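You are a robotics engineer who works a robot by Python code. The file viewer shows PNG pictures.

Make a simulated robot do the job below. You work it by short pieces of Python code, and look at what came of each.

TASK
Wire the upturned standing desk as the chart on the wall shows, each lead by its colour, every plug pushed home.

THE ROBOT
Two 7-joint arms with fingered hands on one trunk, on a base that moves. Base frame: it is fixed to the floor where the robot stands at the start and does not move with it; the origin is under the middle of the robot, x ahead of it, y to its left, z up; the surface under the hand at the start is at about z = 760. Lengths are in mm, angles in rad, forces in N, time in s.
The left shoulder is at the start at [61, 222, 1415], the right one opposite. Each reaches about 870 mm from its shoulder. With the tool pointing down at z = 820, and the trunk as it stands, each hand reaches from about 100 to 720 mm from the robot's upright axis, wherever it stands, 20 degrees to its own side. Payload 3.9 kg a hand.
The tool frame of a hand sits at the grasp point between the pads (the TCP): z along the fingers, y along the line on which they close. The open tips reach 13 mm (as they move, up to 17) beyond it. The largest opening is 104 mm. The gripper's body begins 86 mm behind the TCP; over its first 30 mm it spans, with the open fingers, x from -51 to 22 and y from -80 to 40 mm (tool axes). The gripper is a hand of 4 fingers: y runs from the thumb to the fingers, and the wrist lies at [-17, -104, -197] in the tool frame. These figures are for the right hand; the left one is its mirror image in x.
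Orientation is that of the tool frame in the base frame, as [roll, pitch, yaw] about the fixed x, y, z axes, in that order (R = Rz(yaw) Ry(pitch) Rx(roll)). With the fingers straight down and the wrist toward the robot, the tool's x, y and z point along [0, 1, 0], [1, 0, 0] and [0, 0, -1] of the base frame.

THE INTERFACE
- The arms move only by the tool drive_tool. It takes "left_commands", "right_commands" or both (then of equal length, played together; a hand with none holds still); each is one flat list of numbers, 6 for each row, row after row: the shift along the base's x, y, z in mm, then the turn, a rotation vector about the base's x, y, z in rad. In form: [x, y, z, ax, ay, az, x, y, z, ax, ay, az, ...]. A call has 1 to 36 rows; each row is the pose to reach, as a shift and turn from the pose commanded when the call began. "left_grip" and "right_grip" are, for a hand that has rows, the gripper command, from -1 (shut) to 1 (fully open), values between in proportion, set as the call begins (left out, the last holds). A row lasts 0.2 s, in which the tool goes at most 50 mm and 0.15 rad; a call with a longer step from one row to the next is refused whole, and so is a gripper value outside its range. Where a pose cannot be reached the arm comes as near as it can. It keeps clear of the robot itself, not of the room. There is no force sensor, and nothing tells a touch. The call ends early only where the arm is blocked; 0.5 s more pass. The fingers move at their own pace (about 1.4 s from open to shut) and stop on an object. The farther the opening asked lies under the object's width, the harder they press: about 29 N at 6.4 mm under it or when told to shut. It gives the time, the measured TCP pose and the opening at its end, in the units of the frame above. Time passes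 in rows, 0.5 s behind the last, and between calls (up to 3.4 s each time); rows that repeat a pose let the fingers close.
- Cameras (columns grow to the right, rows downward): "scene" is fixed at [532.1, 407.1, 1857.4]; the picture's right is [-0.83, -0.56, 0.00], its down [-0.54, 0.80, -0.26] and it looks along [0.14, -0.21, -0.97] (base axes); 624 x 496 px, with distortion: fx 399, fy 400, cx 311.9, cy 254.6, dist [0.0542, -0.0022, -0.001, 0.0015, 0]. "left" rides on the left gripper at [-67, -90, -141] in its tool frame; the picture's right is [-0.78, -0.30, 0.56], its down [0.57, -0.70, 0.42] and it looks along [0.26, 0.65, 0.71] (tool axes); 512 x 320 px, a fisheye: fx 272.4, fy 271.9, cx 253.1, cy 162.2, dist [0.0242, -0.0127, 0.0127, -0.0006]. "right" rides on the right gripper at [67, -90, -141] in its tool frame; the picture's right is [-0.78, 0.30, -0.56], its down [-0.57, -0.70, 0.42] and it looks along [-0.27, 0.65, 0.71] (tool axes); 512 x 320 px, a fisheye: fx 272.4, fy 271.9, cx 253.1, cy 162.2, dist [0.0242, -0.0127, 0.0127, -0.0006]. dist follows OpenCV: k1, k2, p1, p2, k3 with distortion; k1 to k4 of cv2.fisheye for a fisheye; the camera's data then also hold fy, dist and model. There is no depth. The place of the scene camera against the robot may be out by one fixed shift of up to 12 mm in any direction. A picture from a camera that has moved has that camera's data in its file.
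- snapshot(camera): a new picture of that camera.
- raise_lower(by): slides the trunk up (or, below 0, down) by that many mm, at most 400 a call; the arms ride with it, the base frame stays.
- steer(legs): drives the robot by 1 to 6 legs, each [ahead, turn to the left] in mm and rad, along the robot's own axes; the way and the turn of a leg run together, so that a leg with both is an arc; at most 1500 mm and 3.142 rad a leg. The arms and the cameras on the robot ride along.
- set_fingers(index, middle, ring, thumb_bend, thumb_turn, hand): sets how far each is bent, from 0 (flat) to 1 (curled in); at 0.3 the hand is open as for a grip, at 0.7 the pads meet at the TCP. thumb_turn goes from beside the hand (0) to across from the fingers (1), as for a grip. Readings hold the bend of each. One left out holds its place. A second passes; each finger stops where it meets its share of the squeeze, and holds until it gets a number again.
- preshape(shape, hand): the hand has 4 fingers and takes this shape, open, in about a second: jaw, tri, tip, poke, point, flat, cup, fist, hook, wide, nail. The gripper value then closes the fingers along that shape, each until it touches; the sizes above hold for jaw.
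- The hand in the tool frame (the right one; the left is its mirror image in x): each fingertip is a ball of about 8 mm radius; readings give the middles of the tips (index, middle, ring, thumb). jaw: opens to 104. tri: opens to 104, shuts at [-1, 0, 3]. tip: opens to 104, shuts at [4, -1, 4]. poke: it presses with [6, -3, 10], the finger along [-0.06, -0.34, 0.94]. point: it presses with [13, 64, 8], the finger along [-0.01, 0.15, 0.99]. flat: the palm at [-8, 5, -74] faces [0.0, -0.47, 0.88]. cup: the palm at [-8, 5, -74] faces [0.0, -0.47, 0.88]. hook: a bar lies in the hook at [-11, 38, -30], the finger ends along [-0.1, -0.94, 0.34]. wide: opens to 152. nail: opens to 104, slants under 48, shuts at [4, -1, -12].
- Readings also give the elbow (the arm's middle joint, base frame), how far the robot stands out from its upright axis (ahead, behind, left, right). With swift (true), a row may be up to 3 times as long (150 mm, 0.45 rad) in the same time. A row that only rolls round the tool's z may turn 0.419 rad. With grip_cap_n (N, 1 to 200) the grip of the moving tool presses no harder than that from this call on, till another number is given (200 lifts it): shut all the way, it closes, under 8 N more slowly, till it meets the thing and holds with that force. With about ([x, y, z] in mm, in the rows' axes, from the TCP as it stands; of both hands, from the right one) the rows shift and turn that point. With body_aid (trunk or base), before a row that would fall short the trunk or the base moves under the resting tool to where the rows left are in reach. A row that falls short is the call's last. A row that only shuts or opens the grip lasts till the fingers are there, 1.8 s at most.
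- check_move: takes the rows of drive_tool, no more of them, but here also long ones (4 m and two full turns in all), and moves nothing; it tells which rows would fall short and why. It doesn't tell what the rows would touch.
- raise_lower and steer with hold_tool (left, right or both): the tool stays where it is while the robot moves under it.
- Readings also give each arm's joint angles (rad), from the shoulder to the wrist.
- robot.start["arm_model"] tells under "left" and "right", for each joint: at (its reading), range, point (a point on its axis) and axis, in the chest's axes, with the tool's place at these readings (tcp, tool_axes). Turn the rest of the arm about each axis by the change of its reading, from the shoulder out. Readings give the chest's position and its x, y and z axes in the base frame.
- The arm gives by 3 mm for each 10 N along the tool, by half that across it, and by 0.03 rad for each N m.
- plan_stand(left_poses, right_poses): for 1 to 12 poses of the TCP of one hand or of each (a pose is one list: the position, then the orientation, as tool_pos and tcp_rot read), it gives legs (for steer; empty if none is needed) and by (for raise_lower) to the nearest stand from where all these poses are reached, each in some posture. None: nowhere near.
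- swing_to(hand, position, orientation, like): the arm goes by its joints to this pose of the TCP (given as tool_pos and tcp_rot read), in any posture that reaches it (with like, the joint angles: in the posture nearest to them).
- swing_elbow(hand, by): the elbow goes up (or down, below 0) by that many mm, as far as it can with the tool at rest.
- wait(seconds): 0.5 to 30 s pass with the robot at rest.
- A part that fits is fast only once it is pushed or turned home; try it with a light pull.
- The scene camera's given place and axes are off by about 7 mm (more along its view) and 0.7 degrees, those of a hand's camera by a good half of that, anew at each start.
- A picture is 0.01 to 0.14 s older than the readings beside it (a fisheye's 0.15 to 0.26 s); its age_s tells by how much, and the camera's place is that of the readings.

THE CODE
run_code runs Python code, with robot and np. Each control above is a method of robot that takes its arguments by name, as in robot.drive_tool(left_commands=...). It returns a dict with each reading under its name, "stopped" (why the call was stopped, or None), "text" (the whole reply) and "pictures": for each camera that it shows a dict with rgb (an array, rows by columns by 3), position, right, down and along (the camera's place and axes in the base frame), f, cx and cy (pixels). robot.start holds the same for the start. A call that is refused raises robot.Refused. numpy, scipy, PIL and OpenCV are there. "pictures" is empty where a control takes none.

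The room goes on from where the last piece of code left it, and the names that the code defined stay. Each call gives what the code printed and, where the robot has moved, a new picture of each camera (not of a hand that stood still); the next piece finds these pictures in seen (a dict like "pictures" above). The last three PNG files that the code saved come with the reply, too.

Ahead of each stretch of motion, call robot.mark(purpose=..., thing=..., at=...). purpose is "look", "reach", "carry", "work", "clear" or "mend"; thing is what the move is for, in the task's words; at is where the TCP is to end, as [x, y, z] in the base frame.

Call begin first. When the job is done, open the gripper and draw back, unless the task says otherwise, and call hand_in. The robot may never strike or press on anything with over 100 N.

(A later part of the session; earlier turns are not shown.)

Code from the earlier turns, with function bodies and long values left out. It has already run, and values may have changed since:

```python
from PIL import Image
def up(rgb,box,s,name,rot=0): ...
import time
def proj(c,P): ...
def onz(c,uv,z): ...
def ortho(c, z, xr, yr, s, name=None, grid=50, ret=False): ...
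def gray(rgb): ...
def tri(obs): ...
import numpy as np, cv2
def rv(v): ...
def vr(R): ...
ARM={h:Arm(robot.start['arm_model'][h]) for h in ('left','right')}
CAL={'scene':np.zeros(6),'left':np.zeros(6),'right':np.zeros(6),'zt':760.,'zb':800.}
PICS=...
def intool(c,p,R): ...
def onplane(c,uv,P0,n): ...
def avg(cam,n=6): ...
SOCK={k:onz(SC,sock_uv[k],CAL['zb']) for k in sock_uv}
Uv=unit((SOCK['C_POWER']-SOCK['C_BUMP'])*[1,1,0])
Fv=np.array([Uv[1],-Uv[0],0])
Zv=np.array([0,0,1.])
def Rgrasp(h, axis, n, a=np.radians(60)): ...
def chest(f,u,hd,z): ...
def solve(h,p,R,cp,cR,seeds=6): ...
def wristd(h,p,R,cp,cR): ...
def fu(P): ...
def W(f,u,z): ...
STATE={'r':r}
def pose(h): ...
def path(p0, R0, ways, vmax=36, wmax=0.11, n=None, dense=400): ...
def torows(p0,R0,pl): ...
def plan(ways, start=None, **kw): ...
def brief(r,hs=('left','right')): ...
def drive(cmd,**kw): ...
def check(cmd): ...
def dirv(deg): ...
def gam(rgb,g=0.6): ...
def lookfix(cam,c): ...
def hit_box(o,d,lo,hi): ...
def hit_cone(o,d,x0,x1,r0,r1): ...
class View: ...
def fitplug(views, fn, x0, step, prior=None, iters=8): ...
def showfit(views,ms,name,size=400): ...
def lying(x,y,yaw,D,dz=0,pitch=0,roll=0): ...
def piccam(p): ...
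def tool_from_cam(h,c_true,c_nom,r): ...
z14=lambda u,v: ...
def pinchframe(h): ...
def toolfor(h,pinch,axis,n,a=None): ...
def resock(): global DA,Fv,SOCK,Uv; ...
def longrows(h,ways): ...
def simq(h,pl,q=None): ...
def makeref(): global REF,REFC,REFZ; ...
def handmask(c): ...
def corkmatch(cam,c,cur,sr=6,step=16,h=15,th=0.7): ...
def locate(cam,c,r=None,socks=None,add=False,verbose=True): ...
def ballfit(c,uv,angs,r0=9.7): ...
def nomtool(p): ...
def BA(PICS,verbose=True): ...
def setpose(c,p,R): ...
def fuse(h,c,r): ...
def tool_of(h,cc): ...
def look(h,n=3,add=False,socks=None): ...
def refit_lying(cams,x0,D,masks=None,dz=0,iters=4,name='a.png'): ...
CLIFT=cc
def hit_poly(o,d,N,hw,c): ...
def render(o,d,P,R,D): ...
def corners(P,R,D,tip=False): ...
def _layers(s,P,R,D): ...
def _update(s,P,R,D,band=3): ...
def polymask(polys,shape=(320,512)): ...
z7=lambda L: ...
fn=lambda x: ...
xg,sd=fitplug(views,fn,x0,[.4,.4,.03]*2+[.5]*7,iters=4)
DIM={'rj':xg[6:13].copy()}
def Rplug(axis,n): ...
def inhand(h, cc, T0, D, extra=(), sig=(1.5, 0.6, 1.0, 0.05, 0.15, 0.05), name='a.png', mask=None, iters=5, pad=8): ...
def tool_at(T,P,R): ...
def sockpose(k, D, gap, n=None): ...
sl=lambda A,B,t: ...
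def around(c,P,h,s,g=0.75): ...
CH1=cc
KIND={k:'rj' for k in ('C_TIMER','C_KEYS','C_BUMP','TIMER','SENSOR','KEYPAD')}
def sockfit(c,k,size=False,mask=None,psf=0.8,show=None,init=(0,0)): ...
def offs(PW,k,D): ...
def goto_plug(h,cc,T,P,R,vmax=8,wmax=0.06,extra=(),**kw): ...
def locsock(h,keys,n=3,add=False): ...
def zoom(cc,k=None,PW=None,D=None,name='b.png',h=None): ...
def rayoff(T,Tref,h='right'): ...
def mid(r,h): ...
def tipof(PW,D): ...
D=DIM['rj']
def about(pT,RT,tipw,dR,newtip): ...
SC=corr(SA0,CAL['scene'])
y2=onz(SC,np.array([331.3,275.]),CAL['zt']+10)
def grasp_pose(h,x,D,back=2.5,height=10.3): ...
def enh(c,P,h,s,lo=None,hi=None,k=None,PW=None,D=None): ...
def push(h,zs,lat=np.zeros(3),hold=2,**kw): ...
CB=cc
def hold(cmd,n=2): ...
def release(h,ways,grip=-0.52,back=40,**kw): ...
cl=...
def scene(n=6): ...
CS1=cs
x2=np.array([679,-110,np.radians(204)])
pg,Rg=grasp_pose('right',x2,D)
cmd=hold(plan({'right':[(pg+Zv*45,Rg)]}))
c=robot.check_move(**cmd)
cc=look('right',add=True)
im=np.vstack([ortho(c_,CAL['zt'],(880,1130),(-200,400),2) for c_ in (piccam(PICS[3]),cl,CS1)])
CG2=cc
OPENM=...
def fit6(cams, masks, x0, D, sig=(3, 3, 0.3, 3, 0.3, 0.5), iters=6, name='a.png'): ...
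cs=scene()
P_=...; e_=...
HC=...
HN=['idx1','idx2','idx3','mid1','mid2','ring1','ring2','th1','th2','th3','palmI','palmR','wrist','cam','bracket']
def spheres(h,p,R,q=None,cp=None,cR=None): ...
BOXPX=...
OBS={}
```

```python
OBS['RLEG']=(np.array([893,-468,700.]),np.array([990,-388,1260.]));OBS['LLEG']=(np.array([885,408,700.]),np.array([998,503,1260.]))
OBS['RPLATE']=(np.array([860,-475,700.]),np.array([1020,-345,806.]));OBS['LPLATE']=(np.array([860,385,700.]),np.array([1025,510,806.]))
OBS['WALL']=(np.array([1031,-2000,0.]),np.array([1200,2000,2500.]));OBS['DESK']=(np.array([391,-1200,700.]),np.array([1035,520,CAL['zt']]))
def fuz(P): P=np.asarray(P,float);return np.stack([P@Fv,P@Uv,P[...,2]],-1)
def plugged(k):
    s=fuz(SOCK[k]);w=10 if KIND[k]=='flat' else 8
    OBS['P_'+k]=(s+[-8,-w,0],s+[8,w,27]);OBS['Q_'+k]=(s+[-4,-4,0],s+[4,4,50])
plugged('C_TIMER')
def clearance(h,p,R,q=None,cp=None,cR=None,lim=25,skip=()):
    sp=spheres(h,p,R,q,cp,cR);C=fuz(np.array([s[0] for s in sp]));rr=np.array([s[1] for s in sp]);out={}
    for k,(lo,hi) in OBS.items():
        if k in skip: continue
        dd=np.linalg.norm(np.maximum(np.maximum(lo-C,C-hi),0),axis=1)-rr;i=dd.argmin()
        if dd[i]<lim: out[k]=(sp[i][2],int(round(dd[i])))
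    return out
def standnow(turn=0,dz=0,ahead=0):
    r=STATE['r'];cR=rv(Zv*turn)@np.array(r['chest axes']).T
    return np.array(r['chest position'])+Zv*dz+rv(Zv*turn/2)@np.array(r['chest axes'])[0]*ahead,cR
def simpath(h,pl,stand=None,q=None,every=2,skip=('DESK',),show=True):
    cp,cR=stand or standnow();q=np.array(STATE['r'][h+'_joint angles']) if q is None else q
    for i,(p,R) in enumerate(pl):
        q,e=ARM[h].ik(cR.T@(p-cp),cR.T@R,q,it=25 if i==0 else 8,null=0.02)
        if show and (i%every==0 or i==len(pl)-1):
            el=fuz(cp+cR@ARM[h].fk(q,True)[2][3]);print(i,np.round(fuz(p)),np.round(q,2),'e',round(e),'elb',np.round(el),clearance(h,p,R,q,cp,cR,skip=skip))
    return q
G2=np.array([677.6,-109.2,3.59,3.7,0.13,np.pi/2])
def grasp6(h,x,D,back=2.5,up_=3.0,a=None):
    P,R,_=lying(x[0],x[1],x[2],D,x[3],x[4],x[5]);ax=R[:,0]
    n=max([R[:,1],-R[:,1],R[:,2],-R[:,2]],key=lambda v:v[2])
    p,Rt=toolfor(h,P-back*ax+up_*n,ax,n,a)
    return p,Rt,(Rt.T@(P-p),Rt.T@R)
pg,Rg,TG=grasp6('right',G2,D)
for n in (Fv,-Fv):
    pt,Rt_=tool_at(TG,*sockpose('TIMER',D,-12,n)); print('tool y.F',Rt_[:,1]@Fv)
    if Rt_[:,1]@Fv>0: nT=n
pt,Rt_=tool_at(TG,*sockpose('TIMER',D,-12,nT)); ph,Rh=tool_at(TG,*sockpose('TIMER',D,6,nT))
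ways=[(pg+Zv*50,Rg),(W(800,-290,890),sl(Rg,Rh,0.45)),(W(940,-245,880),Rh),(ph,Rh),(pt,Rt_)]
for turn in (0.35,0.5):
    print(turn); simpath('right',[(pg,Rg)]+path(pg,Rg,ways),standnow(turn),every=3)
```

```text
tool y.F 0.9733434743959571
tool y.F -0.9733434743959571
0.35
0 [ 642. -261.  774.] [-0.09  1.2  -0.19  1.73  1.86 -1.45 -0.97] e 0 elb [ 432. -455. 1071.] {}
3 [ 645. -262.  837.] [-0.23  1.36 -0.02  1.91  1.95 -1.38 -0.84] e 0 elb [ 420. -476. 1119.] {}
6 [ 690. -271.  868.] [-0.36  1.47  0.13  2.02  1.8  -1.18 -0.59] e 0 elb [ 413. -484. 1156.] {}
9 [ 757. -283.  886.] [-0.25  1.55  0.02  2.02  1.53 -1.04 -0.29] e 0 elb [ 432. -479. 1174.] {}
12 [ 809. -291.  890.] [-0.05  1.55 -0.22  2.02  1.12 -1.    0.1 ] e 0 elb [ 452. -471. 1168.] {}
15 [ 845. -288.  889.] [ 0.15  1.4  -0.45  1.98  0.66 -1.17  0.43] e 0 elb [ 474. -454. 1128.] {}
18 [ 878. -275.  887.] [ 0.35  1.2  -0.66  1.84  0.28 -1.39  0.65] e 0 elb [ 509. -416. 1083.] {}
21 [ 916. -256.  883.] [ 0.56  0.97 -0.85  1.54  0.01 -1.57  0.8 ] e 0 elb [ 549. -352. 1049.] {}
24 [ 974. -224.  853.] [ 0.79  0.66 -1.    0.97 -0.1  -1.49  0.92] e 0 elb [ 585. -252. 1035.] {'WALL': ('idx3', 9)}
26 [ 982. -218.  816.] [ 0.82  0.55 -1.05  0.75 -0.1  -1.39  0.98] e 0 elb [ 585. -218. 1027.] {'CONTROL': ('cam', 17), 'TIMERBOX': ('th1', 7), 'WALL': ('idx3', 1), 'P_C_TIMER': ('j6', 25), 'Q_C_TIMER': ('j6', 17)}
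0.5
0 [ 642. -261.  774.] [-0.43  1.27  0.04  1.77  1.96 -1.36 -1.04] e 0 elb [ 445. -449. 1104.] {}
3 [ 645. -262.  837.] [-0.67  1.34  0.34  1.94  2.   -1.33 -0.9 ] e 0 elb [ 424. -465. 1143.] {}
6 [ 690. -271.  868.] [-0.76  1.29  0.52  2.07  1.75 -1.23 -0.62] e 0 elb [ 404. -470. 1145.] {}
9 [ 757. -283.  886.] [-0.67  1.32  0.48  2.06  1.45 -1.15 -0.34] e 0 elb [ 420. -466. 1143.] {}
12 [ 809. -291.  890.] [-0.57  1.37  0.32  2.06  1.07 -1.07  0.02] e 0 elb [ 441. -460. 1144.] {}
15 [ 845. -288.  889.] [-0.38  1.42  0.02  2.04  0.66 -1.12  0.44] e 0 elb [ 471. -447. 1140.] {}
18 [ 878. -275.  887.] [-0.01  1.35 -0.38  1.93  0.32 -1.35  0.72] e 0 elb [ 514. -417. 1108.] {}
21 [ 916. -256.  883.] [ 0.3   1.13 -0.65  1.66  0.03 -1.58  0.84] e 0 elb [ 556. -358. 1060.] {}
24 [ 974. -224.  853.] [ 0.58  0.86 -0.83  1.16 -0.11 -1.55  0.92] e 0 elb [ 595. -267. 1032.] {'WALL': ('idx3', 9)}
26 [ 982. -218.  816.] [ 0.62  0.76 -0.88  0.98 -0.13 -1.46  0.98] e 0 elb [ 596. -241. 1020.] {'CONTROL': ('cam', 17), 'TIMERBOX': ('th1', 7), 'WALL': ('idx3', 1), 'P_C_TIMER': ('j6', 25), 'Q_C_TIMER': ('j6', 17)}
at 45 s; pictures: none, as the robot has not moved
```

```python
def wallview(c,f,ur=(-330,330),zr=(770,1150),s=1):
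    us=ur[1]-(np.arange(int((ur[1]-ur[0])*s))+.5)/s;zs=zr[1]-(np.arange(int((zr[1]-zr[0])*s))+.5)/s
    Z_,U_=np.meshgrid(zs,us,indexing='ij');P=f*Fv+U_[...,None]*Uv+Z_[...,None]*Zv
    uv=proj(c,P).astype(np.float32);return cv2.remap(np.ascontiguousarray(c['rgb']),uv[...,0],uv[...,1],cv2.INTER_CUBIC)
cA=piccam(PICS[3]);cB=SC;cC=CH1;cD=piccam(PICS[1])
hp=lambda im:(lambda g:cv2.GaussianBlur(g,(0,0),2)-cv2.GaussianBlur(g,(0,0),6))(gray(im))
for f in range(1024,1050,3):
    a,b,c_=[hp(wallview(c,f,(-120,60),(850,960))) for c in (cA,cB,cD)]
    print(f,round(float(np.corrcoef(a.ravel(),b.ravel())[0,1]),3),round(float(np.corrcoef(c_.ravel(),b.ravel())[0,1]),3))
Image.fromarray(np.vstack([np.hstack([wallview(c,1036) for c in p]) for p in ((cA,cB),(cC,cD))])).save('a.png'); print(fu(SOCK['TIMER']),fu(SOCK['LIGHTBAR']))
```

```text
1024 -0.149 -0.165
1027 -0.111 -0.13
1030 0.431 0.44
1033 0.87 0.788
1036 0.205 0.125
1039 -0.187 -0.19
1042 -0.146 -0.12
1045 -0.099 -0.079
1048 -0.025 -0.071
[ 982.7 -221.7] [983.3 289.2]
at 45 s; pictures: a.png
```

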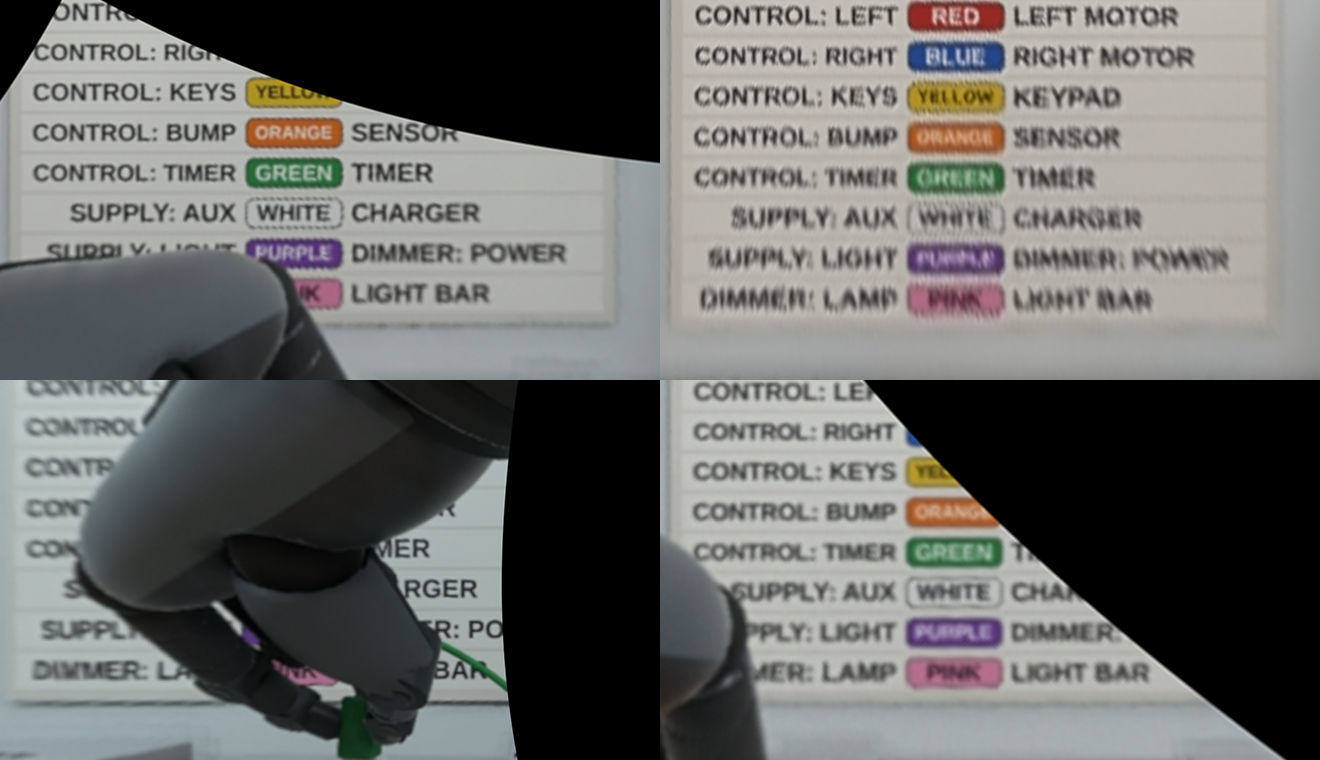

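```python
OBS['WALL']=(np.array([1032.5,-2000,0.]),np.array([1200,2000,2500.]))
for nm,c_ in (('hover',CH1),('pressed',CB)):
    p_,R_=tool_of('right',c_)
    print(nm,[ (n_,np.round(fuz(p_+R_@np.array(P_))-fuz(SOCK['C_TIMER']),1).tolist()) for n_,P_ in (('PIP',(12,35.2,-35)),('MCP',(14,30,-78)),('midPIP',(-11,32,-28)))])
# side view of the left hand (pinch open 23.6) from the right camera, now
cl=look('left'); pl_,Rl_=tool_of('left',cl); ct=intool(CG2,pl_,Rl_); print(ct['position'])
ct2=intool(piccam(PICS[2]),*tool_of('left',piccam(PICS[3])))
def planeview(c,x,yr=(-60,60),zr=(-110,25),s=6):
    ys=yr[0]+(np.arange(int((yr[1]-yr[0])*s))+.5)/s;zs=zr[0]+(np.arange(int((zr[1]-zr[0])*s))+.5)/s
    Z_,Y_=np.meshgrid(zs,ys,indexing='ij');uv=proj(c,np.stack([np.full_like(Y_,x),Y_,Z_],-1)).astype(np.float32)
    im=cv2.remap(gam(c['rgb'],0.7),uv[...,0],uv[...,1],cv2.INTER_CUBIC)
    for y in (0,40,45,50): cv2.line(im,(int((y-yr[0])*s),0),(int((y-yr[0])*s),im.shape[0]),(255,255,0),1)
    return im
Image.fromarray(np.hstack([planeview(ct,-12),planeview(ct2,-5)])).save('a.png')
```

```text
hover [('PIP', [-35.5, 36.3, 60.2]), ('MCP', [-72.1, 30.6, 82.7]), ('midPIP', [-16.9, 28.4, 73.7])]
pressed [('PIP', [-30.6, 38.7, 36.9]), ('MCP', [-67.7, 36.5, 59.2]), ('midPIP', [-13.0, 28.4, 50.2])]
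left matches 351 med 0.09 d [-0.0005  0.0022 -0.0014 -1.7161 -0.9991  1.7517]
[-391.90229473  -99.01307317   75.60621219]
at 45 s; pictures: a.png
```

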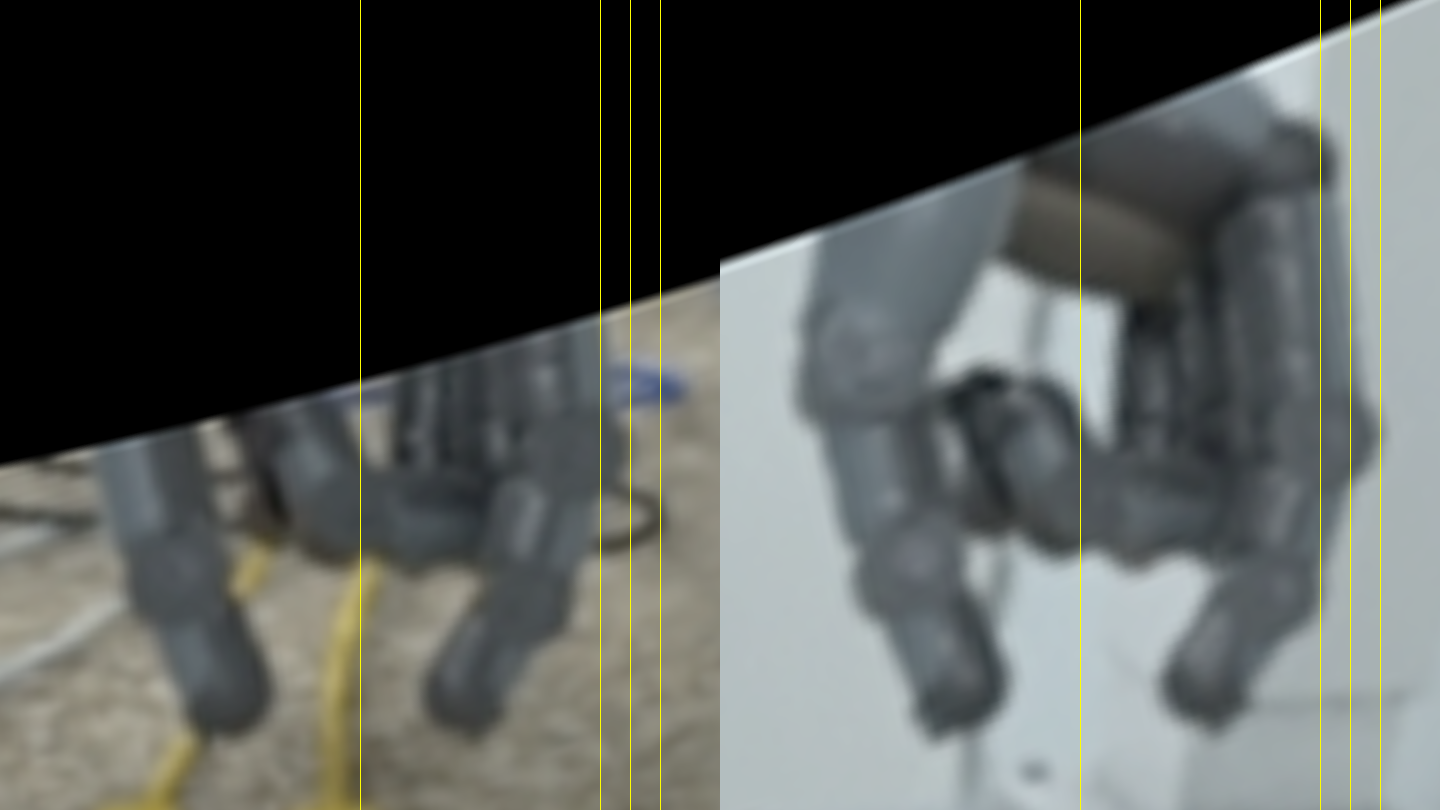

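```python
pT,RT=tool_of('right',CG2); pg,Rg,TG=grasp6('right',G2,D,up_=2.5)
print(pg-pT,vr(Rg@RT.T),pg)
cmd=hold(plan({'right':[(pg+Zv*15,Rg),(pg,Rg)]},start={'right':(pT,RT)},vmax=14,wmax=0.07))
robot.mark(purpose='reach',thing='green lead, second plug',at=[float(v) for v in pg])
r=drive(cmd); cc=look('right'); pT,RT=tool_of('right',cc); print(pg-pT,vr(Rg@RT.T)); up(gam(cc['rgb'],0.7),(150,140,350,300),7,'b.png')
G2b=fit6([cc,CG2,CS1],[OPENM['right'],OPENM['right'],None],G2,np.r_[D[:5],7.6,D[6]],sig=(2,2,0.2,2,0.2,0.3))
```

```text
[ -4.08865679   1.40239841 -37.05676248] [ 0.05328408 -0.11690244  0.03240827] [ 684.30063046 -106.66878496  773.78045483]
t 46.0 stopped None chest [188.8, 22.6, 1183.5] base [188.2, 25.7, 0.231]
right [681.9, -107.3, 775.5] [ 639.1 -260.9] [-3.042, -0.471, -2.948] open 23.3 q [0.466, 0.81, -0.534, 1.511, 1.623, -1.667, -0.922] elbow [497.9, -328.6, 1011.2] tips [8.5, 18.8, 4.0] [0.6, -21.0, 2.4]
right matches 252 med 0.08 d [-0.0012 -0.0002  0.0001  0.6039  0.6579 -0.319 ]
[ 0.55325389  1.51918832 -0.95601884] [ 0.00382168  0.0027133  -0.006056  ]
fit [ 677.23 -108.62    3.55    4.09    0.2     1.46] sd [0.08 0.08 0.   0.2  0.01 0.01] rms [6.7, 11.91, 8.67]
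at 46 s; pictures: scene, right, b.png, a.png
```

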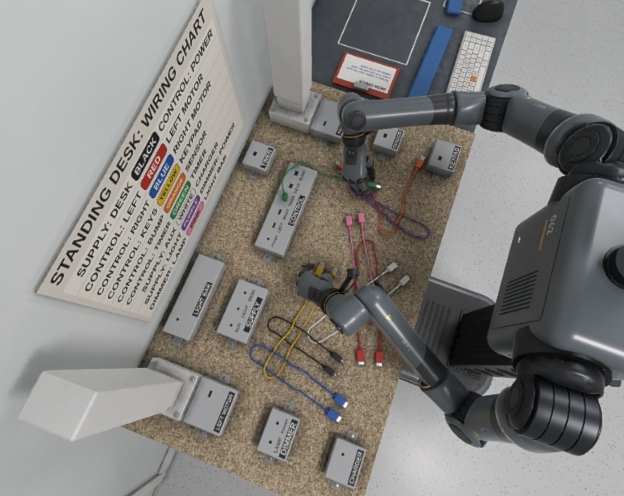

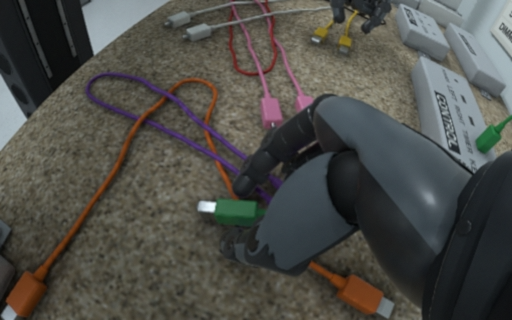

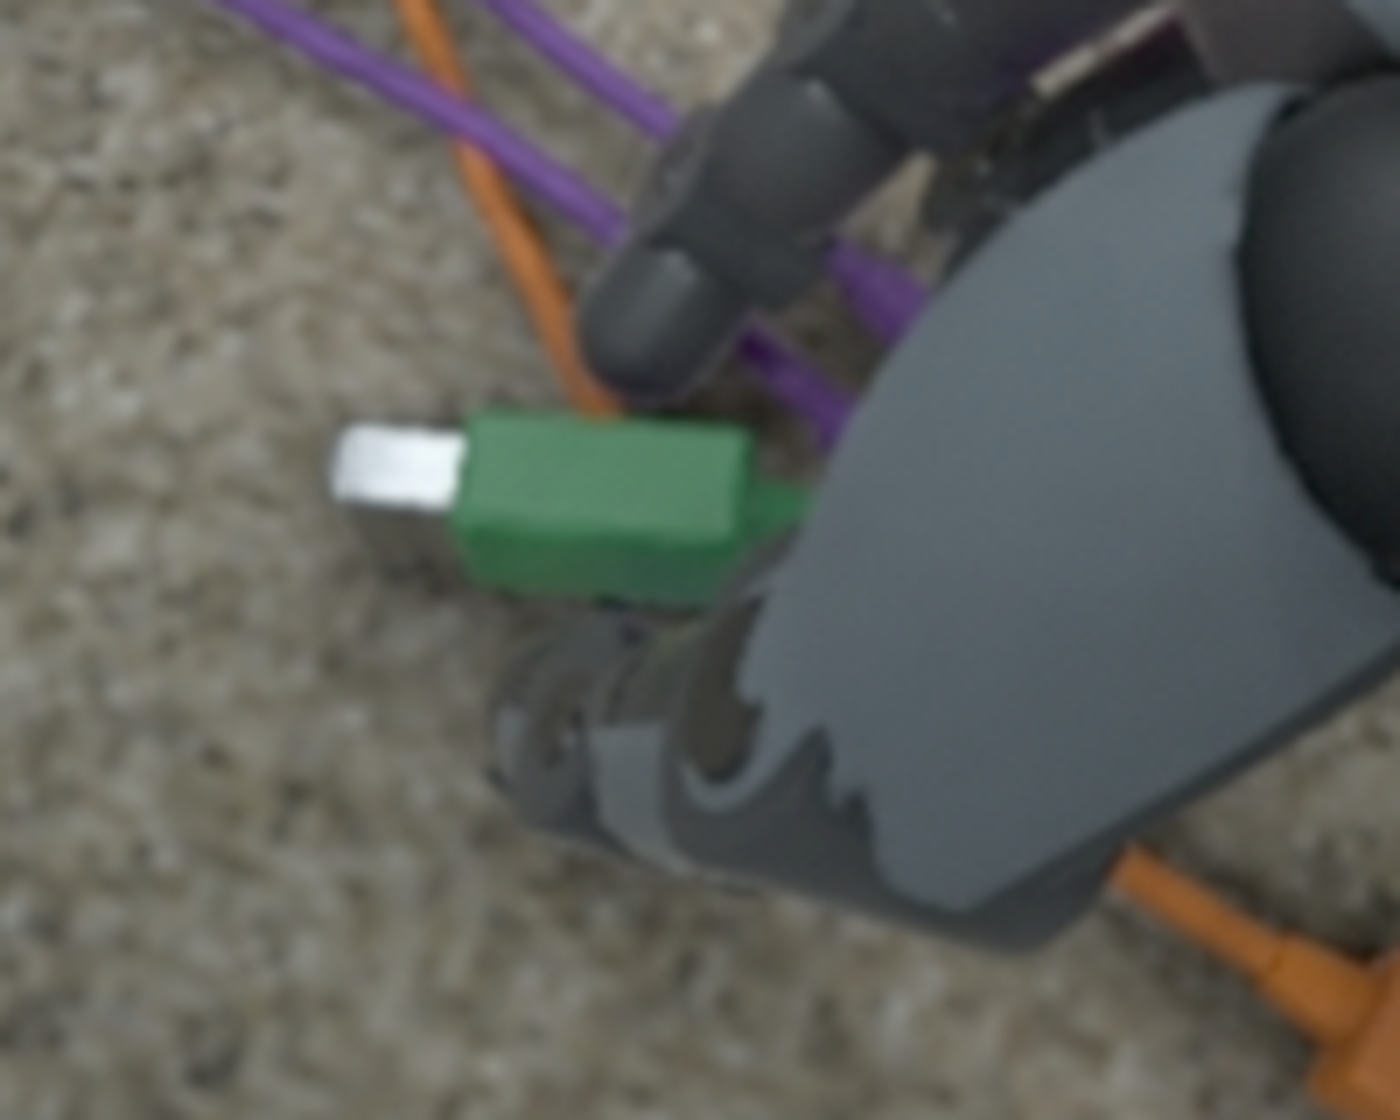

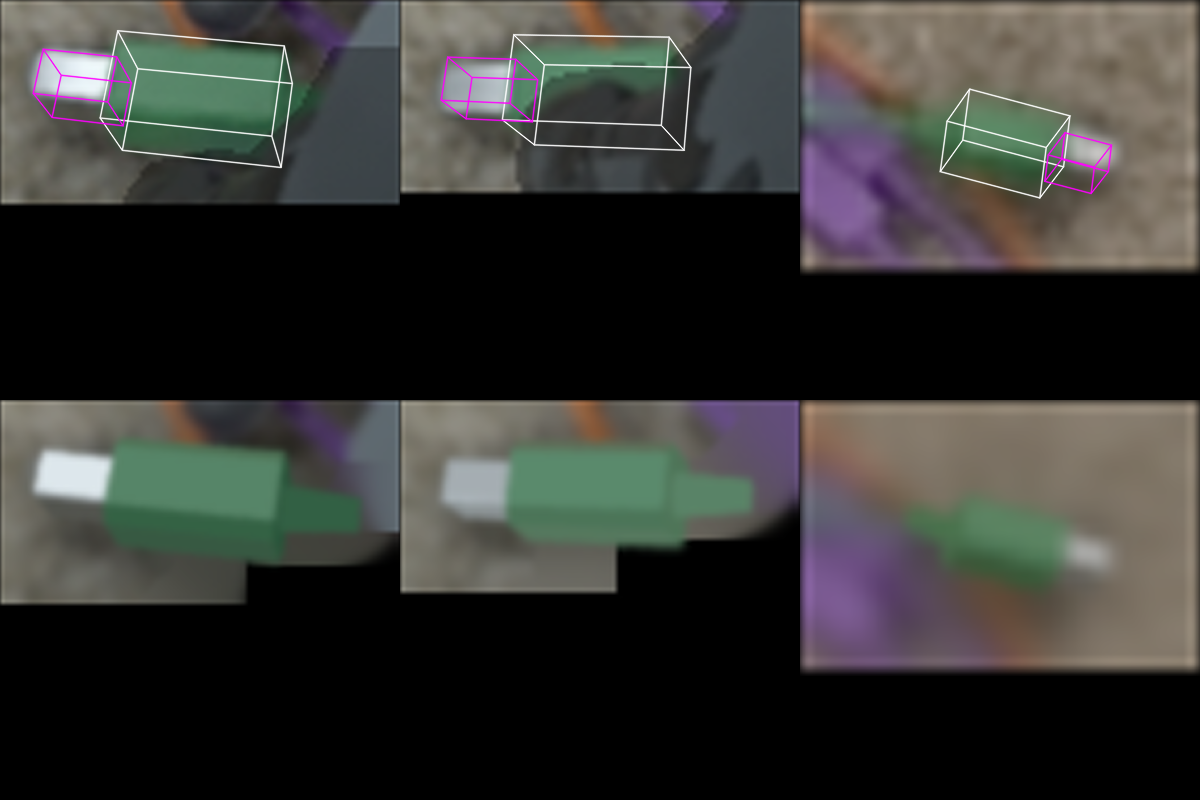

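```python
CPRE2=cc
cl=look('left',n=4); CL5=cl
o1=np.array([778.,-114,np.radians(-6)]); Y2=np.r_[y2[:2],np.radians(-88)]
groups=[('o1',o1,[CG2,CPRE2,CL5]),('y2',Y2,[CL5,CG2,piccam(PICS[0])]),('g',xg[3:6],[CLIFT,piccam(PICS[0]),piccam(PICS[3])])]
D0=np.r_[26,15.6,12.8,12,11.5,7.8,0.8]
def fn(x):
    out=[]
    for i,g in enumerate(groups): out+=[lying(*x[3*i:3*i+3],x[9:16],x[16])]*len(g[2])
    return out
x0=np.r_[o1,Y2,xg[3:6],D0,0.5]
mL=np.ones((320,512),bool); mL[150:260,470:512]=True
cams=[c for g in groups for c in g[2]]
views=[View(c,*m_,ss=3,pad=7,psf=0.9) for c,m_ in zip(cams,fn(x0))]
t0=time.time();xd,sd=fitplug(views,fn,x0,[.4,.4,.03]*3+[.4]*8,iters=4)
print(np.round(xd,2),np.round(sd,2),time.time()-t0,[round(float(v.rms),1) for v in views]); showfit(views,fn(xd),'a.png',200)
for psf in (0.6,0.75,0.9,1.05,1.2):
    for v,m_ in zip(views,fn(xd)): v.psf=psf; v.update(*m_)
    print(psf,[round(float(v.rms),2) for v in views])
```

```text
left matches 345 med 0.09 d [ 0.002   0.0024 -0.0002 -1.3302 -0.4726  0.9891]
[ 778.53 -113.22   -0.06  624.8   181.85   -1.49  537.03 -191.      3.25   26.89   15.96   12.44   12.42   12.2     6.54    1.68    0.29] [0.04 0.03 0.   0.03 0.04 0.   0.05 0.03 0.   0.05 0.05 0.14 0.07 0.06 0.19 0.07 0.11] 31.623751640319824 [4.6, 4.0, 7.8, 5.7, 13.0, 6.9, 4.3, 7.4, 8.6]
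0.6 [4.74, 4.27, 7.88, 5.48, 13.0, 6.43, 4.43, 7.15, 7.77]
0.75 [4.57, 4.08, 7.74, 5.41, 13.04, 6.46, 4.31, 7.15, 8.09]
0.9 [4.59, 4.04, 7.82, 5.69, 13.01, 6.91, 4.27, 7.42, 8.58]
1.05 [4.78, 4.12, 7.91, 6.0, 13.28, 7.33, 4.44, 7.83, 9.26]
1.2 [5.07, 4.36, 8.26, 6.25, 13.61, 7.83, 4.54, 8.24, 9.87]
at 46 s; pictures: a.png
```

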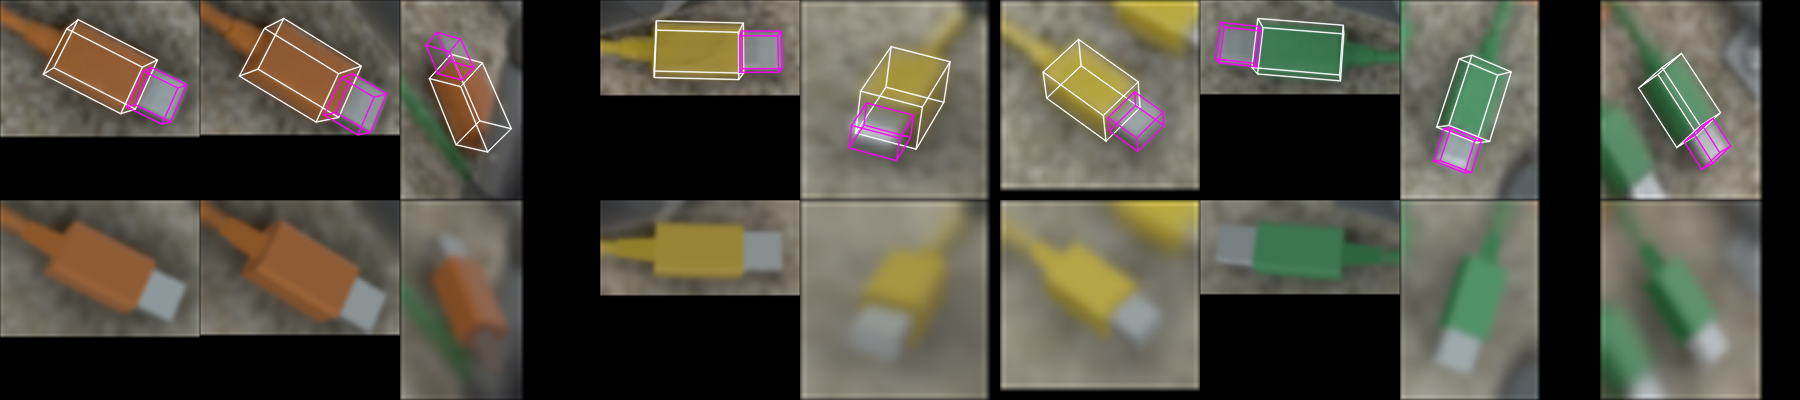

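```python
DIM['rj']=D=np.array([26.9,16,12.9,12.2,11.9,7.5,1.5])
G2b=fit6([CPRE2,CG2,CS1],[OPENM['right'],OPENM['right'],None],G2+[0,0,0,0.8,0,0],D,sig=(2,2,0.2,2,0.2,0.3),iters=4)
pT,RT=tool_of('right',CPRE2); P,R,_=lying(*G2b[:3],D,*G2b[3:]); TG=(RT.T@(P-pT),RT.T@R)
pc,Rp=pinchframe('right'); rel=R.T@(pT+RT@pc-P); print('pinch rel plug',rel,'pinch height',(pT+RT@pc)[2]-CAL['zt'],'ball line in plug',R.T@RT@Rp[:,1])
def close_lift(h,shift=np.zeros(3),lift=(3,10,20,30),drift=np.zeros(3)):
    rows=[np.r_[shift,0,0,0]]*2+[np.r_[shift+Zv*z+drift*z/lift[-1],0,0,0] for z in lift];rows+=[rows[-1]]
    return drive({h+'_commands':[float(v) for q in rows for v in q]},**{h+'_grip':-1})
yv=RT@Rp[:,1]; sh=-yv*((pT+RT@pc-P)@yv); print(sh)
robot.mark(purpose='carry',thing='green lead, second plug',at=[float(v) for v in pT+Zv*40])
r=close_lift('right',sh*0.7,lift=(3,10,20,32,42))
cc=look('right'); up(gam(cc['rgb'],0.7),(150,140,350,300),7,'b.png')
```

```text
fit [ 677.43 -108.51    3.56    4.93    0.2     1.49] sd [0.08 0.08 0.   0.19 0.01 0.01] rms [6.98, 12.77, 8.38]
pinch rel plug [-1.55741102  3.25015164 -1.56312589] pinch height 14.737634299963133 ball line in plug [ 0.03417381 -0.082855    0.9959755 ]
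[-0.82498522  1.68857244 -0.0086873 ]
t 48.1 stopped None chest [188.9, 22.6, 1183.5] base [188.2, 25.7, 0.231]
right [682.7, -104.6, 817.8] [ 640.5 -258.4] [-3.042, -0.471, -2.948] open 3.0 q [0.471, 0.857, -0.482, 1.611, 1.676, -1.714, -0.836] elbow [498.6, -336.6, 1023.0] tips [4.5, -18.7, -10.0] [-5.7, 8.5, -5.9]
right matches 289 med 0.1 d [-0.0024  0.0011 -0.0002 -0.3721  0.6508 -0.5962]
at 48 s; pictures: scene, right, a.png, b.png
```

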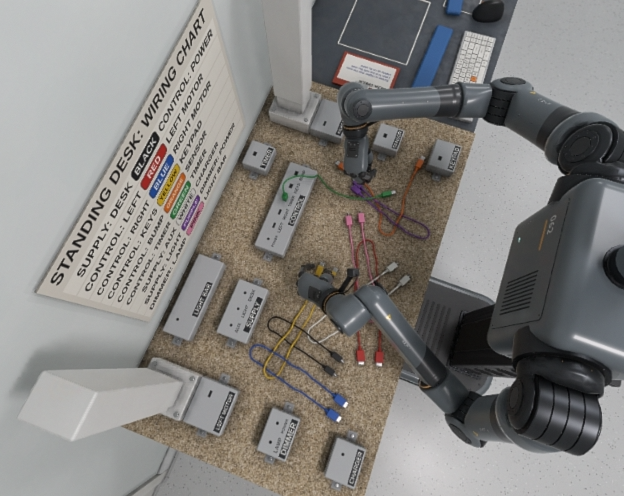

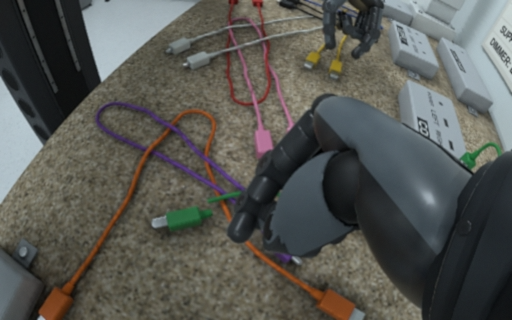

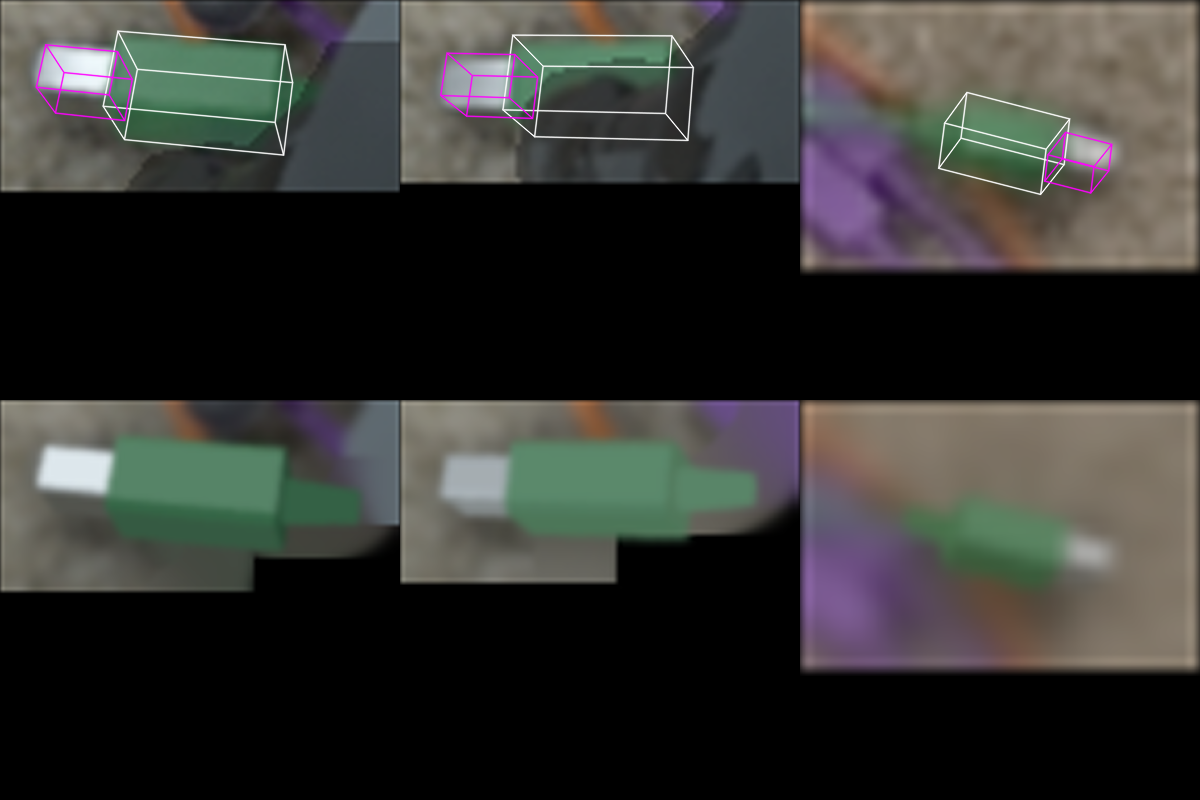

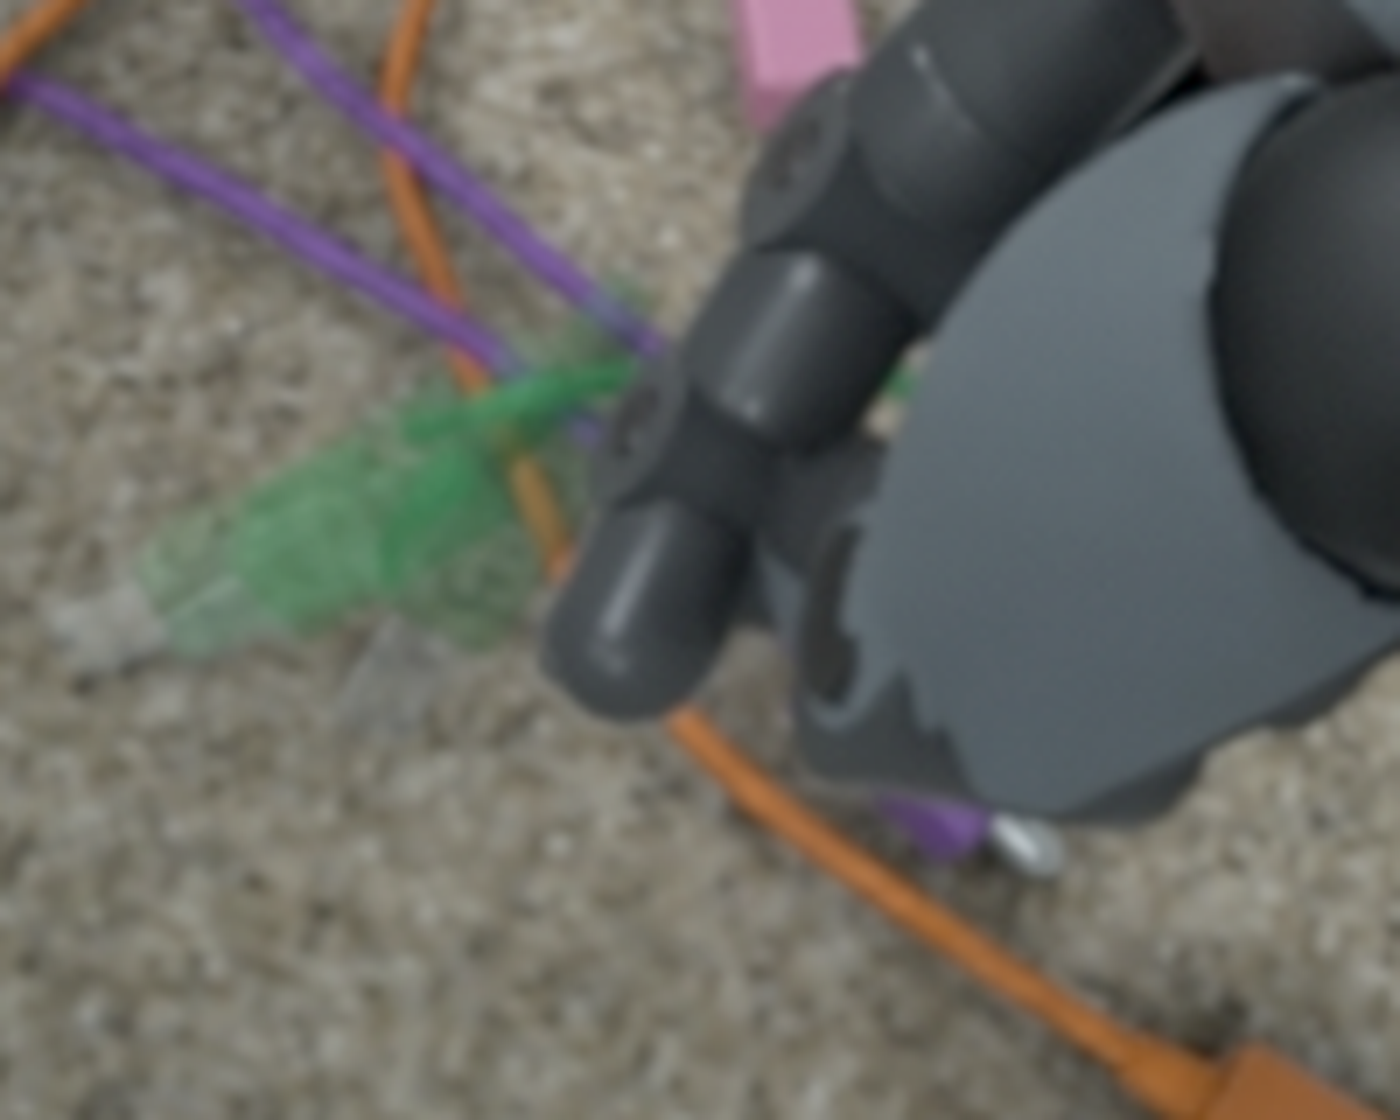

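```python
for i in range(3):
    a=robot.snapshot(camera='right')['pictures']['right']['rgb']
b=robot.snapshot(camera='right')['pictures']['right']['rgb']; print(np.abs(a.astype(int)-b).mean())
cc=look('right'); cs=scene()
ortho(cs,CAL['zt']+7,(520,860),(-300,40),3,'a.png'); up(gam(cc['rgb'],0.7),(110,150,310,310),7,'b.png')
```

```text
7.8468017578125
right matches 289 med 0.1 d [-0.0021  0.0007  0.     -0.3623  0.6677 -0.5251]
at 48 s; pictures: a.png, b.png
```

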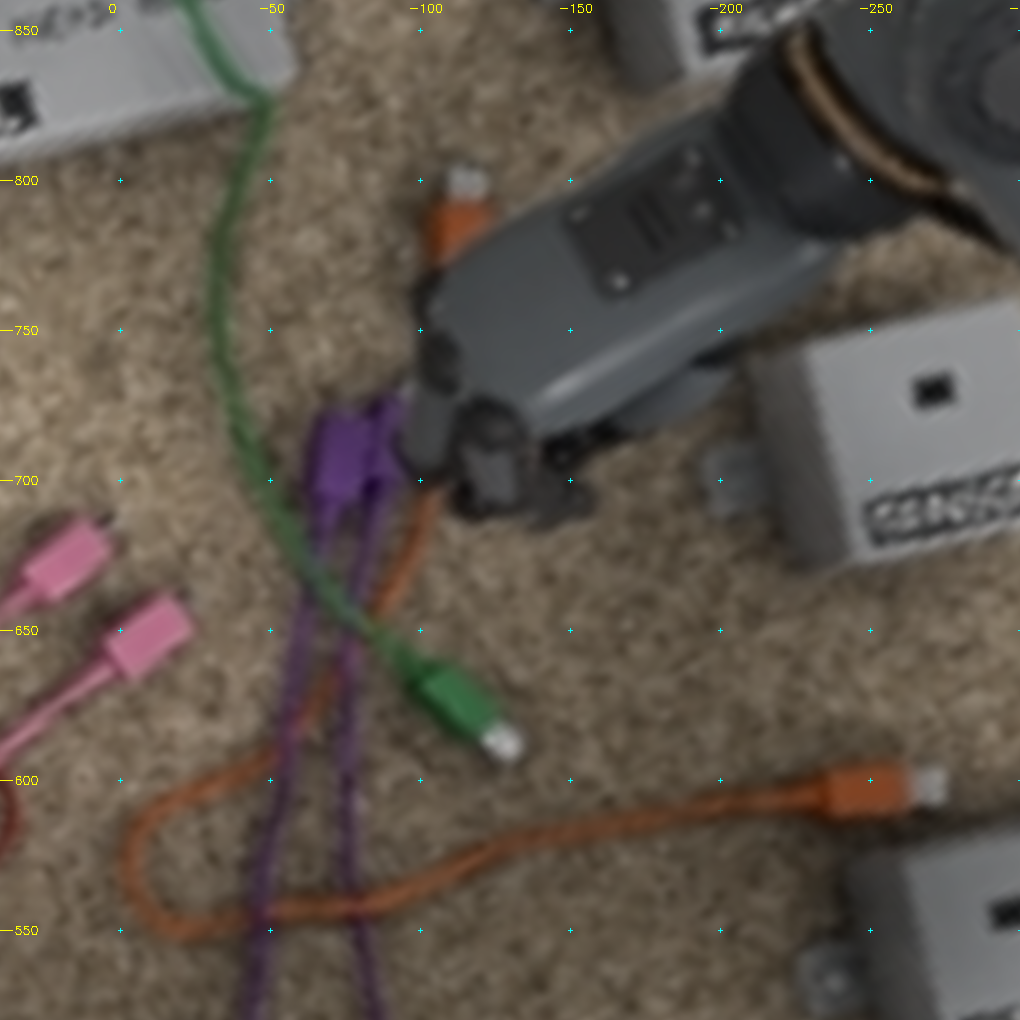

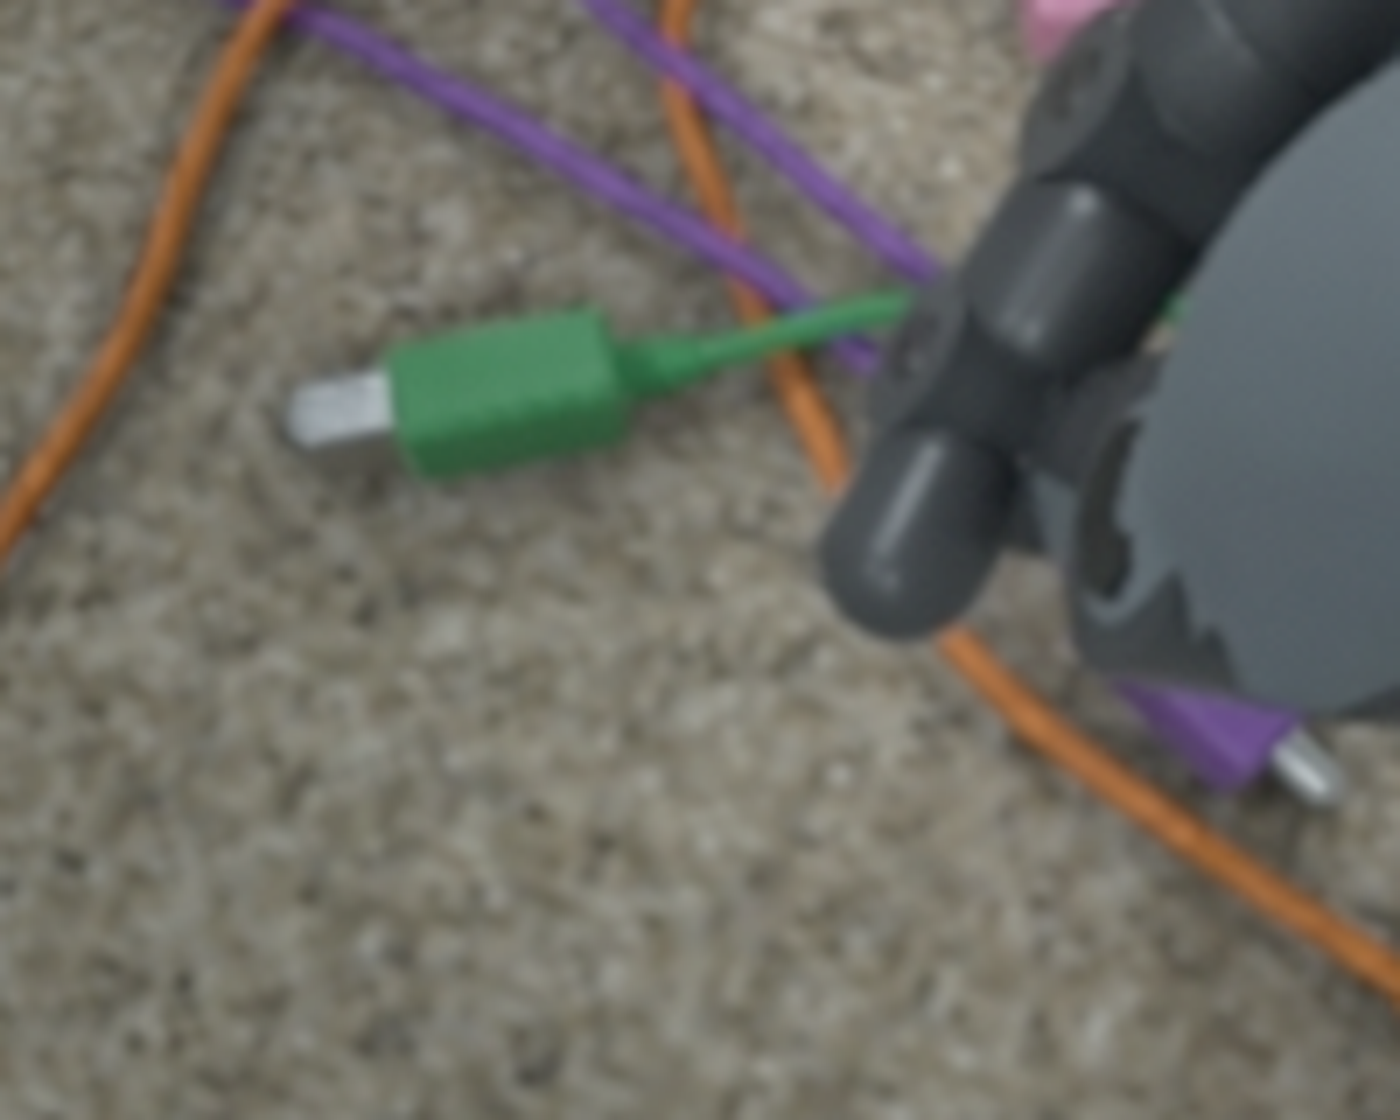

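```python
CG3=cc;CS3=cs
G3=fit6([CG3,CS3],[None,None],[626,-112,np.radians(226),1.6,0,np.pi/2],D,sig=(3,3,0.2,1.5,0.15,0.5),iters=6)
pg,Rg,TG=grasp6('right',np.r_[G3[:5],np.pi/2],D,up_=2.0)
cmd=hold(plan({'right':[(pg+Zv*28,Rg)]},vmax=20)); c=robot.check_move(**cmd); print(c['text'],pg)
simpath('right',[(pg,Rg)],standnow(0.4))
```

```text
fit [ 626.31 -109.86    3.97    2.44    0.06    1.53] sd [0.1  0.08 0.01 0.21 0.01 0.01] rms [5.02, 8.12]
every row is in reach
right fingertips at the last pose, as now bent (base frame): [[637.0, -116.0, 808.0], [659.0, -81.0, 838.0], [679.0, -73.0, 835.0], [630.0, -94.0, 799.0]] [ 631.79533598 -104.79476903  770.64793941]
0 [ 591. -247.  771.] [-0.11  1.24 -0.3   1.87  1.83 -1.56 -1.09] e 0 elb [ 453. -447. 1080.] {}
at 48 s; pictures: scene, a.png
```

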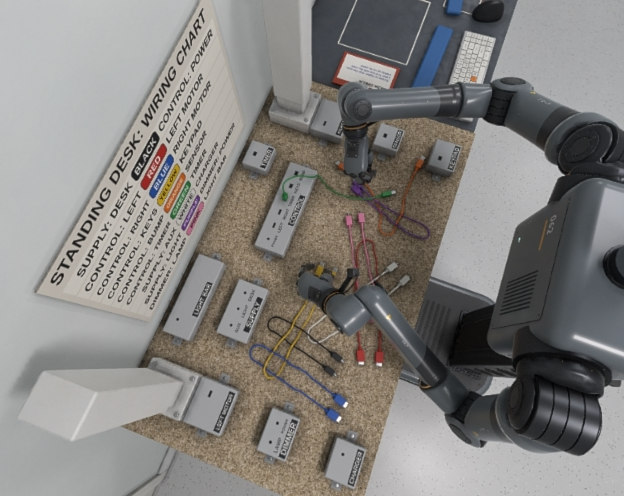

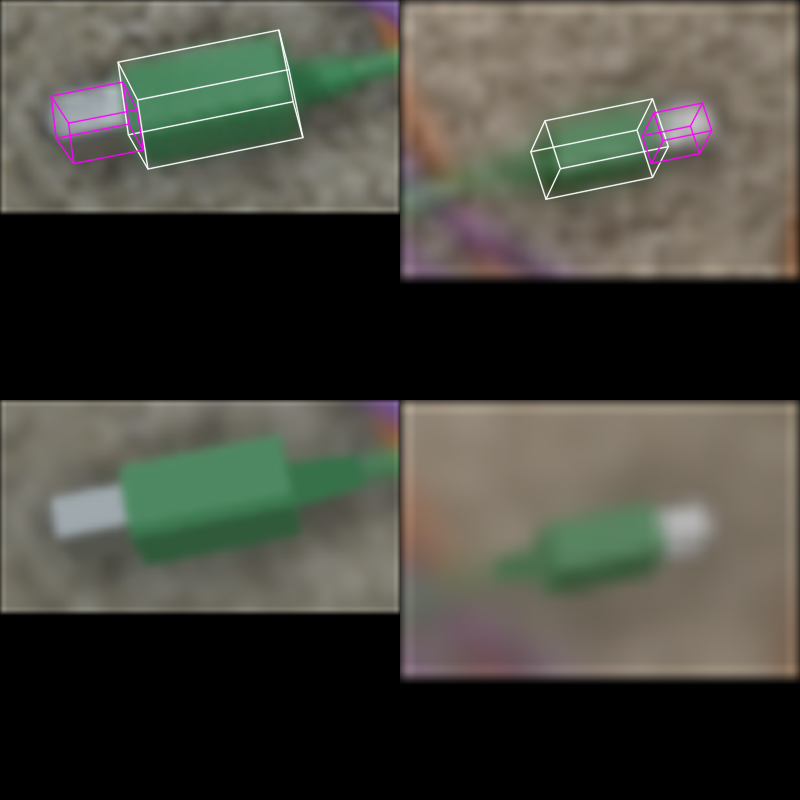

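```python
pg,Rg,TG=grasp6('right',np.r_[G3[:5],np.pi/2],D,up_=1.5)
robot.mark(purpose='mend',thing='green lead, second plug (slipped)',at=[float(v) for v in pg])
r=drive(plan({'right':[(pg+Zv*28,Rg)]},vmax=20),right_grip=-0.62)
r=robot.steer(legs=[[0,0.4]],hold_tool='both'); STATE['r']=r; brief(r)
cc=look('right',add=True); up(gam(cc['rgb'],0.7),(150,140,350,300),5,'b.png'); print(tool_of('right',cc)[0]-pg)
```

```text
t 49.9 stopped None chest [188.9, 22.7, 1183.1] base [188.2, 25.7, 0.231]
right [630.3, -104.6, 797.8] [ 589.5 -246.4] [-3.02, -0.543, -2.592] open 18.5 q [0.569, 0.895, -0.749, 1.672, 1.733, -1.777, -0.998] elbow [515.8, -333.0, 1037.5] tips [8.6, 16.8, 4.2] [0.2, -18.7, 2.8]
t 54.2 stopped None chest [188.9, 22.5, 1183.3] base [189.1, 20.1, 0.627]
left [659.8, 194.2, 801.5] [686.8  37.6] [-3.004, 0.605, 2.062] open 23.6 q [0.187, 0.007, -0.728, 1.735, 0.229, -1.096, 0.826] elbow [187.8, 271.7, 902.3] tips [-7.9, 17.8, 3.7] [0.3, -20.1, 3.2]
right [630.9, -106.7, 796.6] [ 589.6 -248.6] [-3.02, -0.54, -2.584] open 18.5 q [-0.035, 1.452, -0.414, 1.93, 2.004, -1.443, -1.107] elbow [563.1, -333.9, 1134.1] tips [8.6, 16.8, 4.2] [0.2, -18.7, 2.8]
right matches 252 med 0.09 d [-0.0011  0.0002 -0.      0.5845  0.2297 -0.207 ]
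[-0.30247352 -2.08368769 26.28110233]
at 54 s; pictures: scene, right, b.png
```

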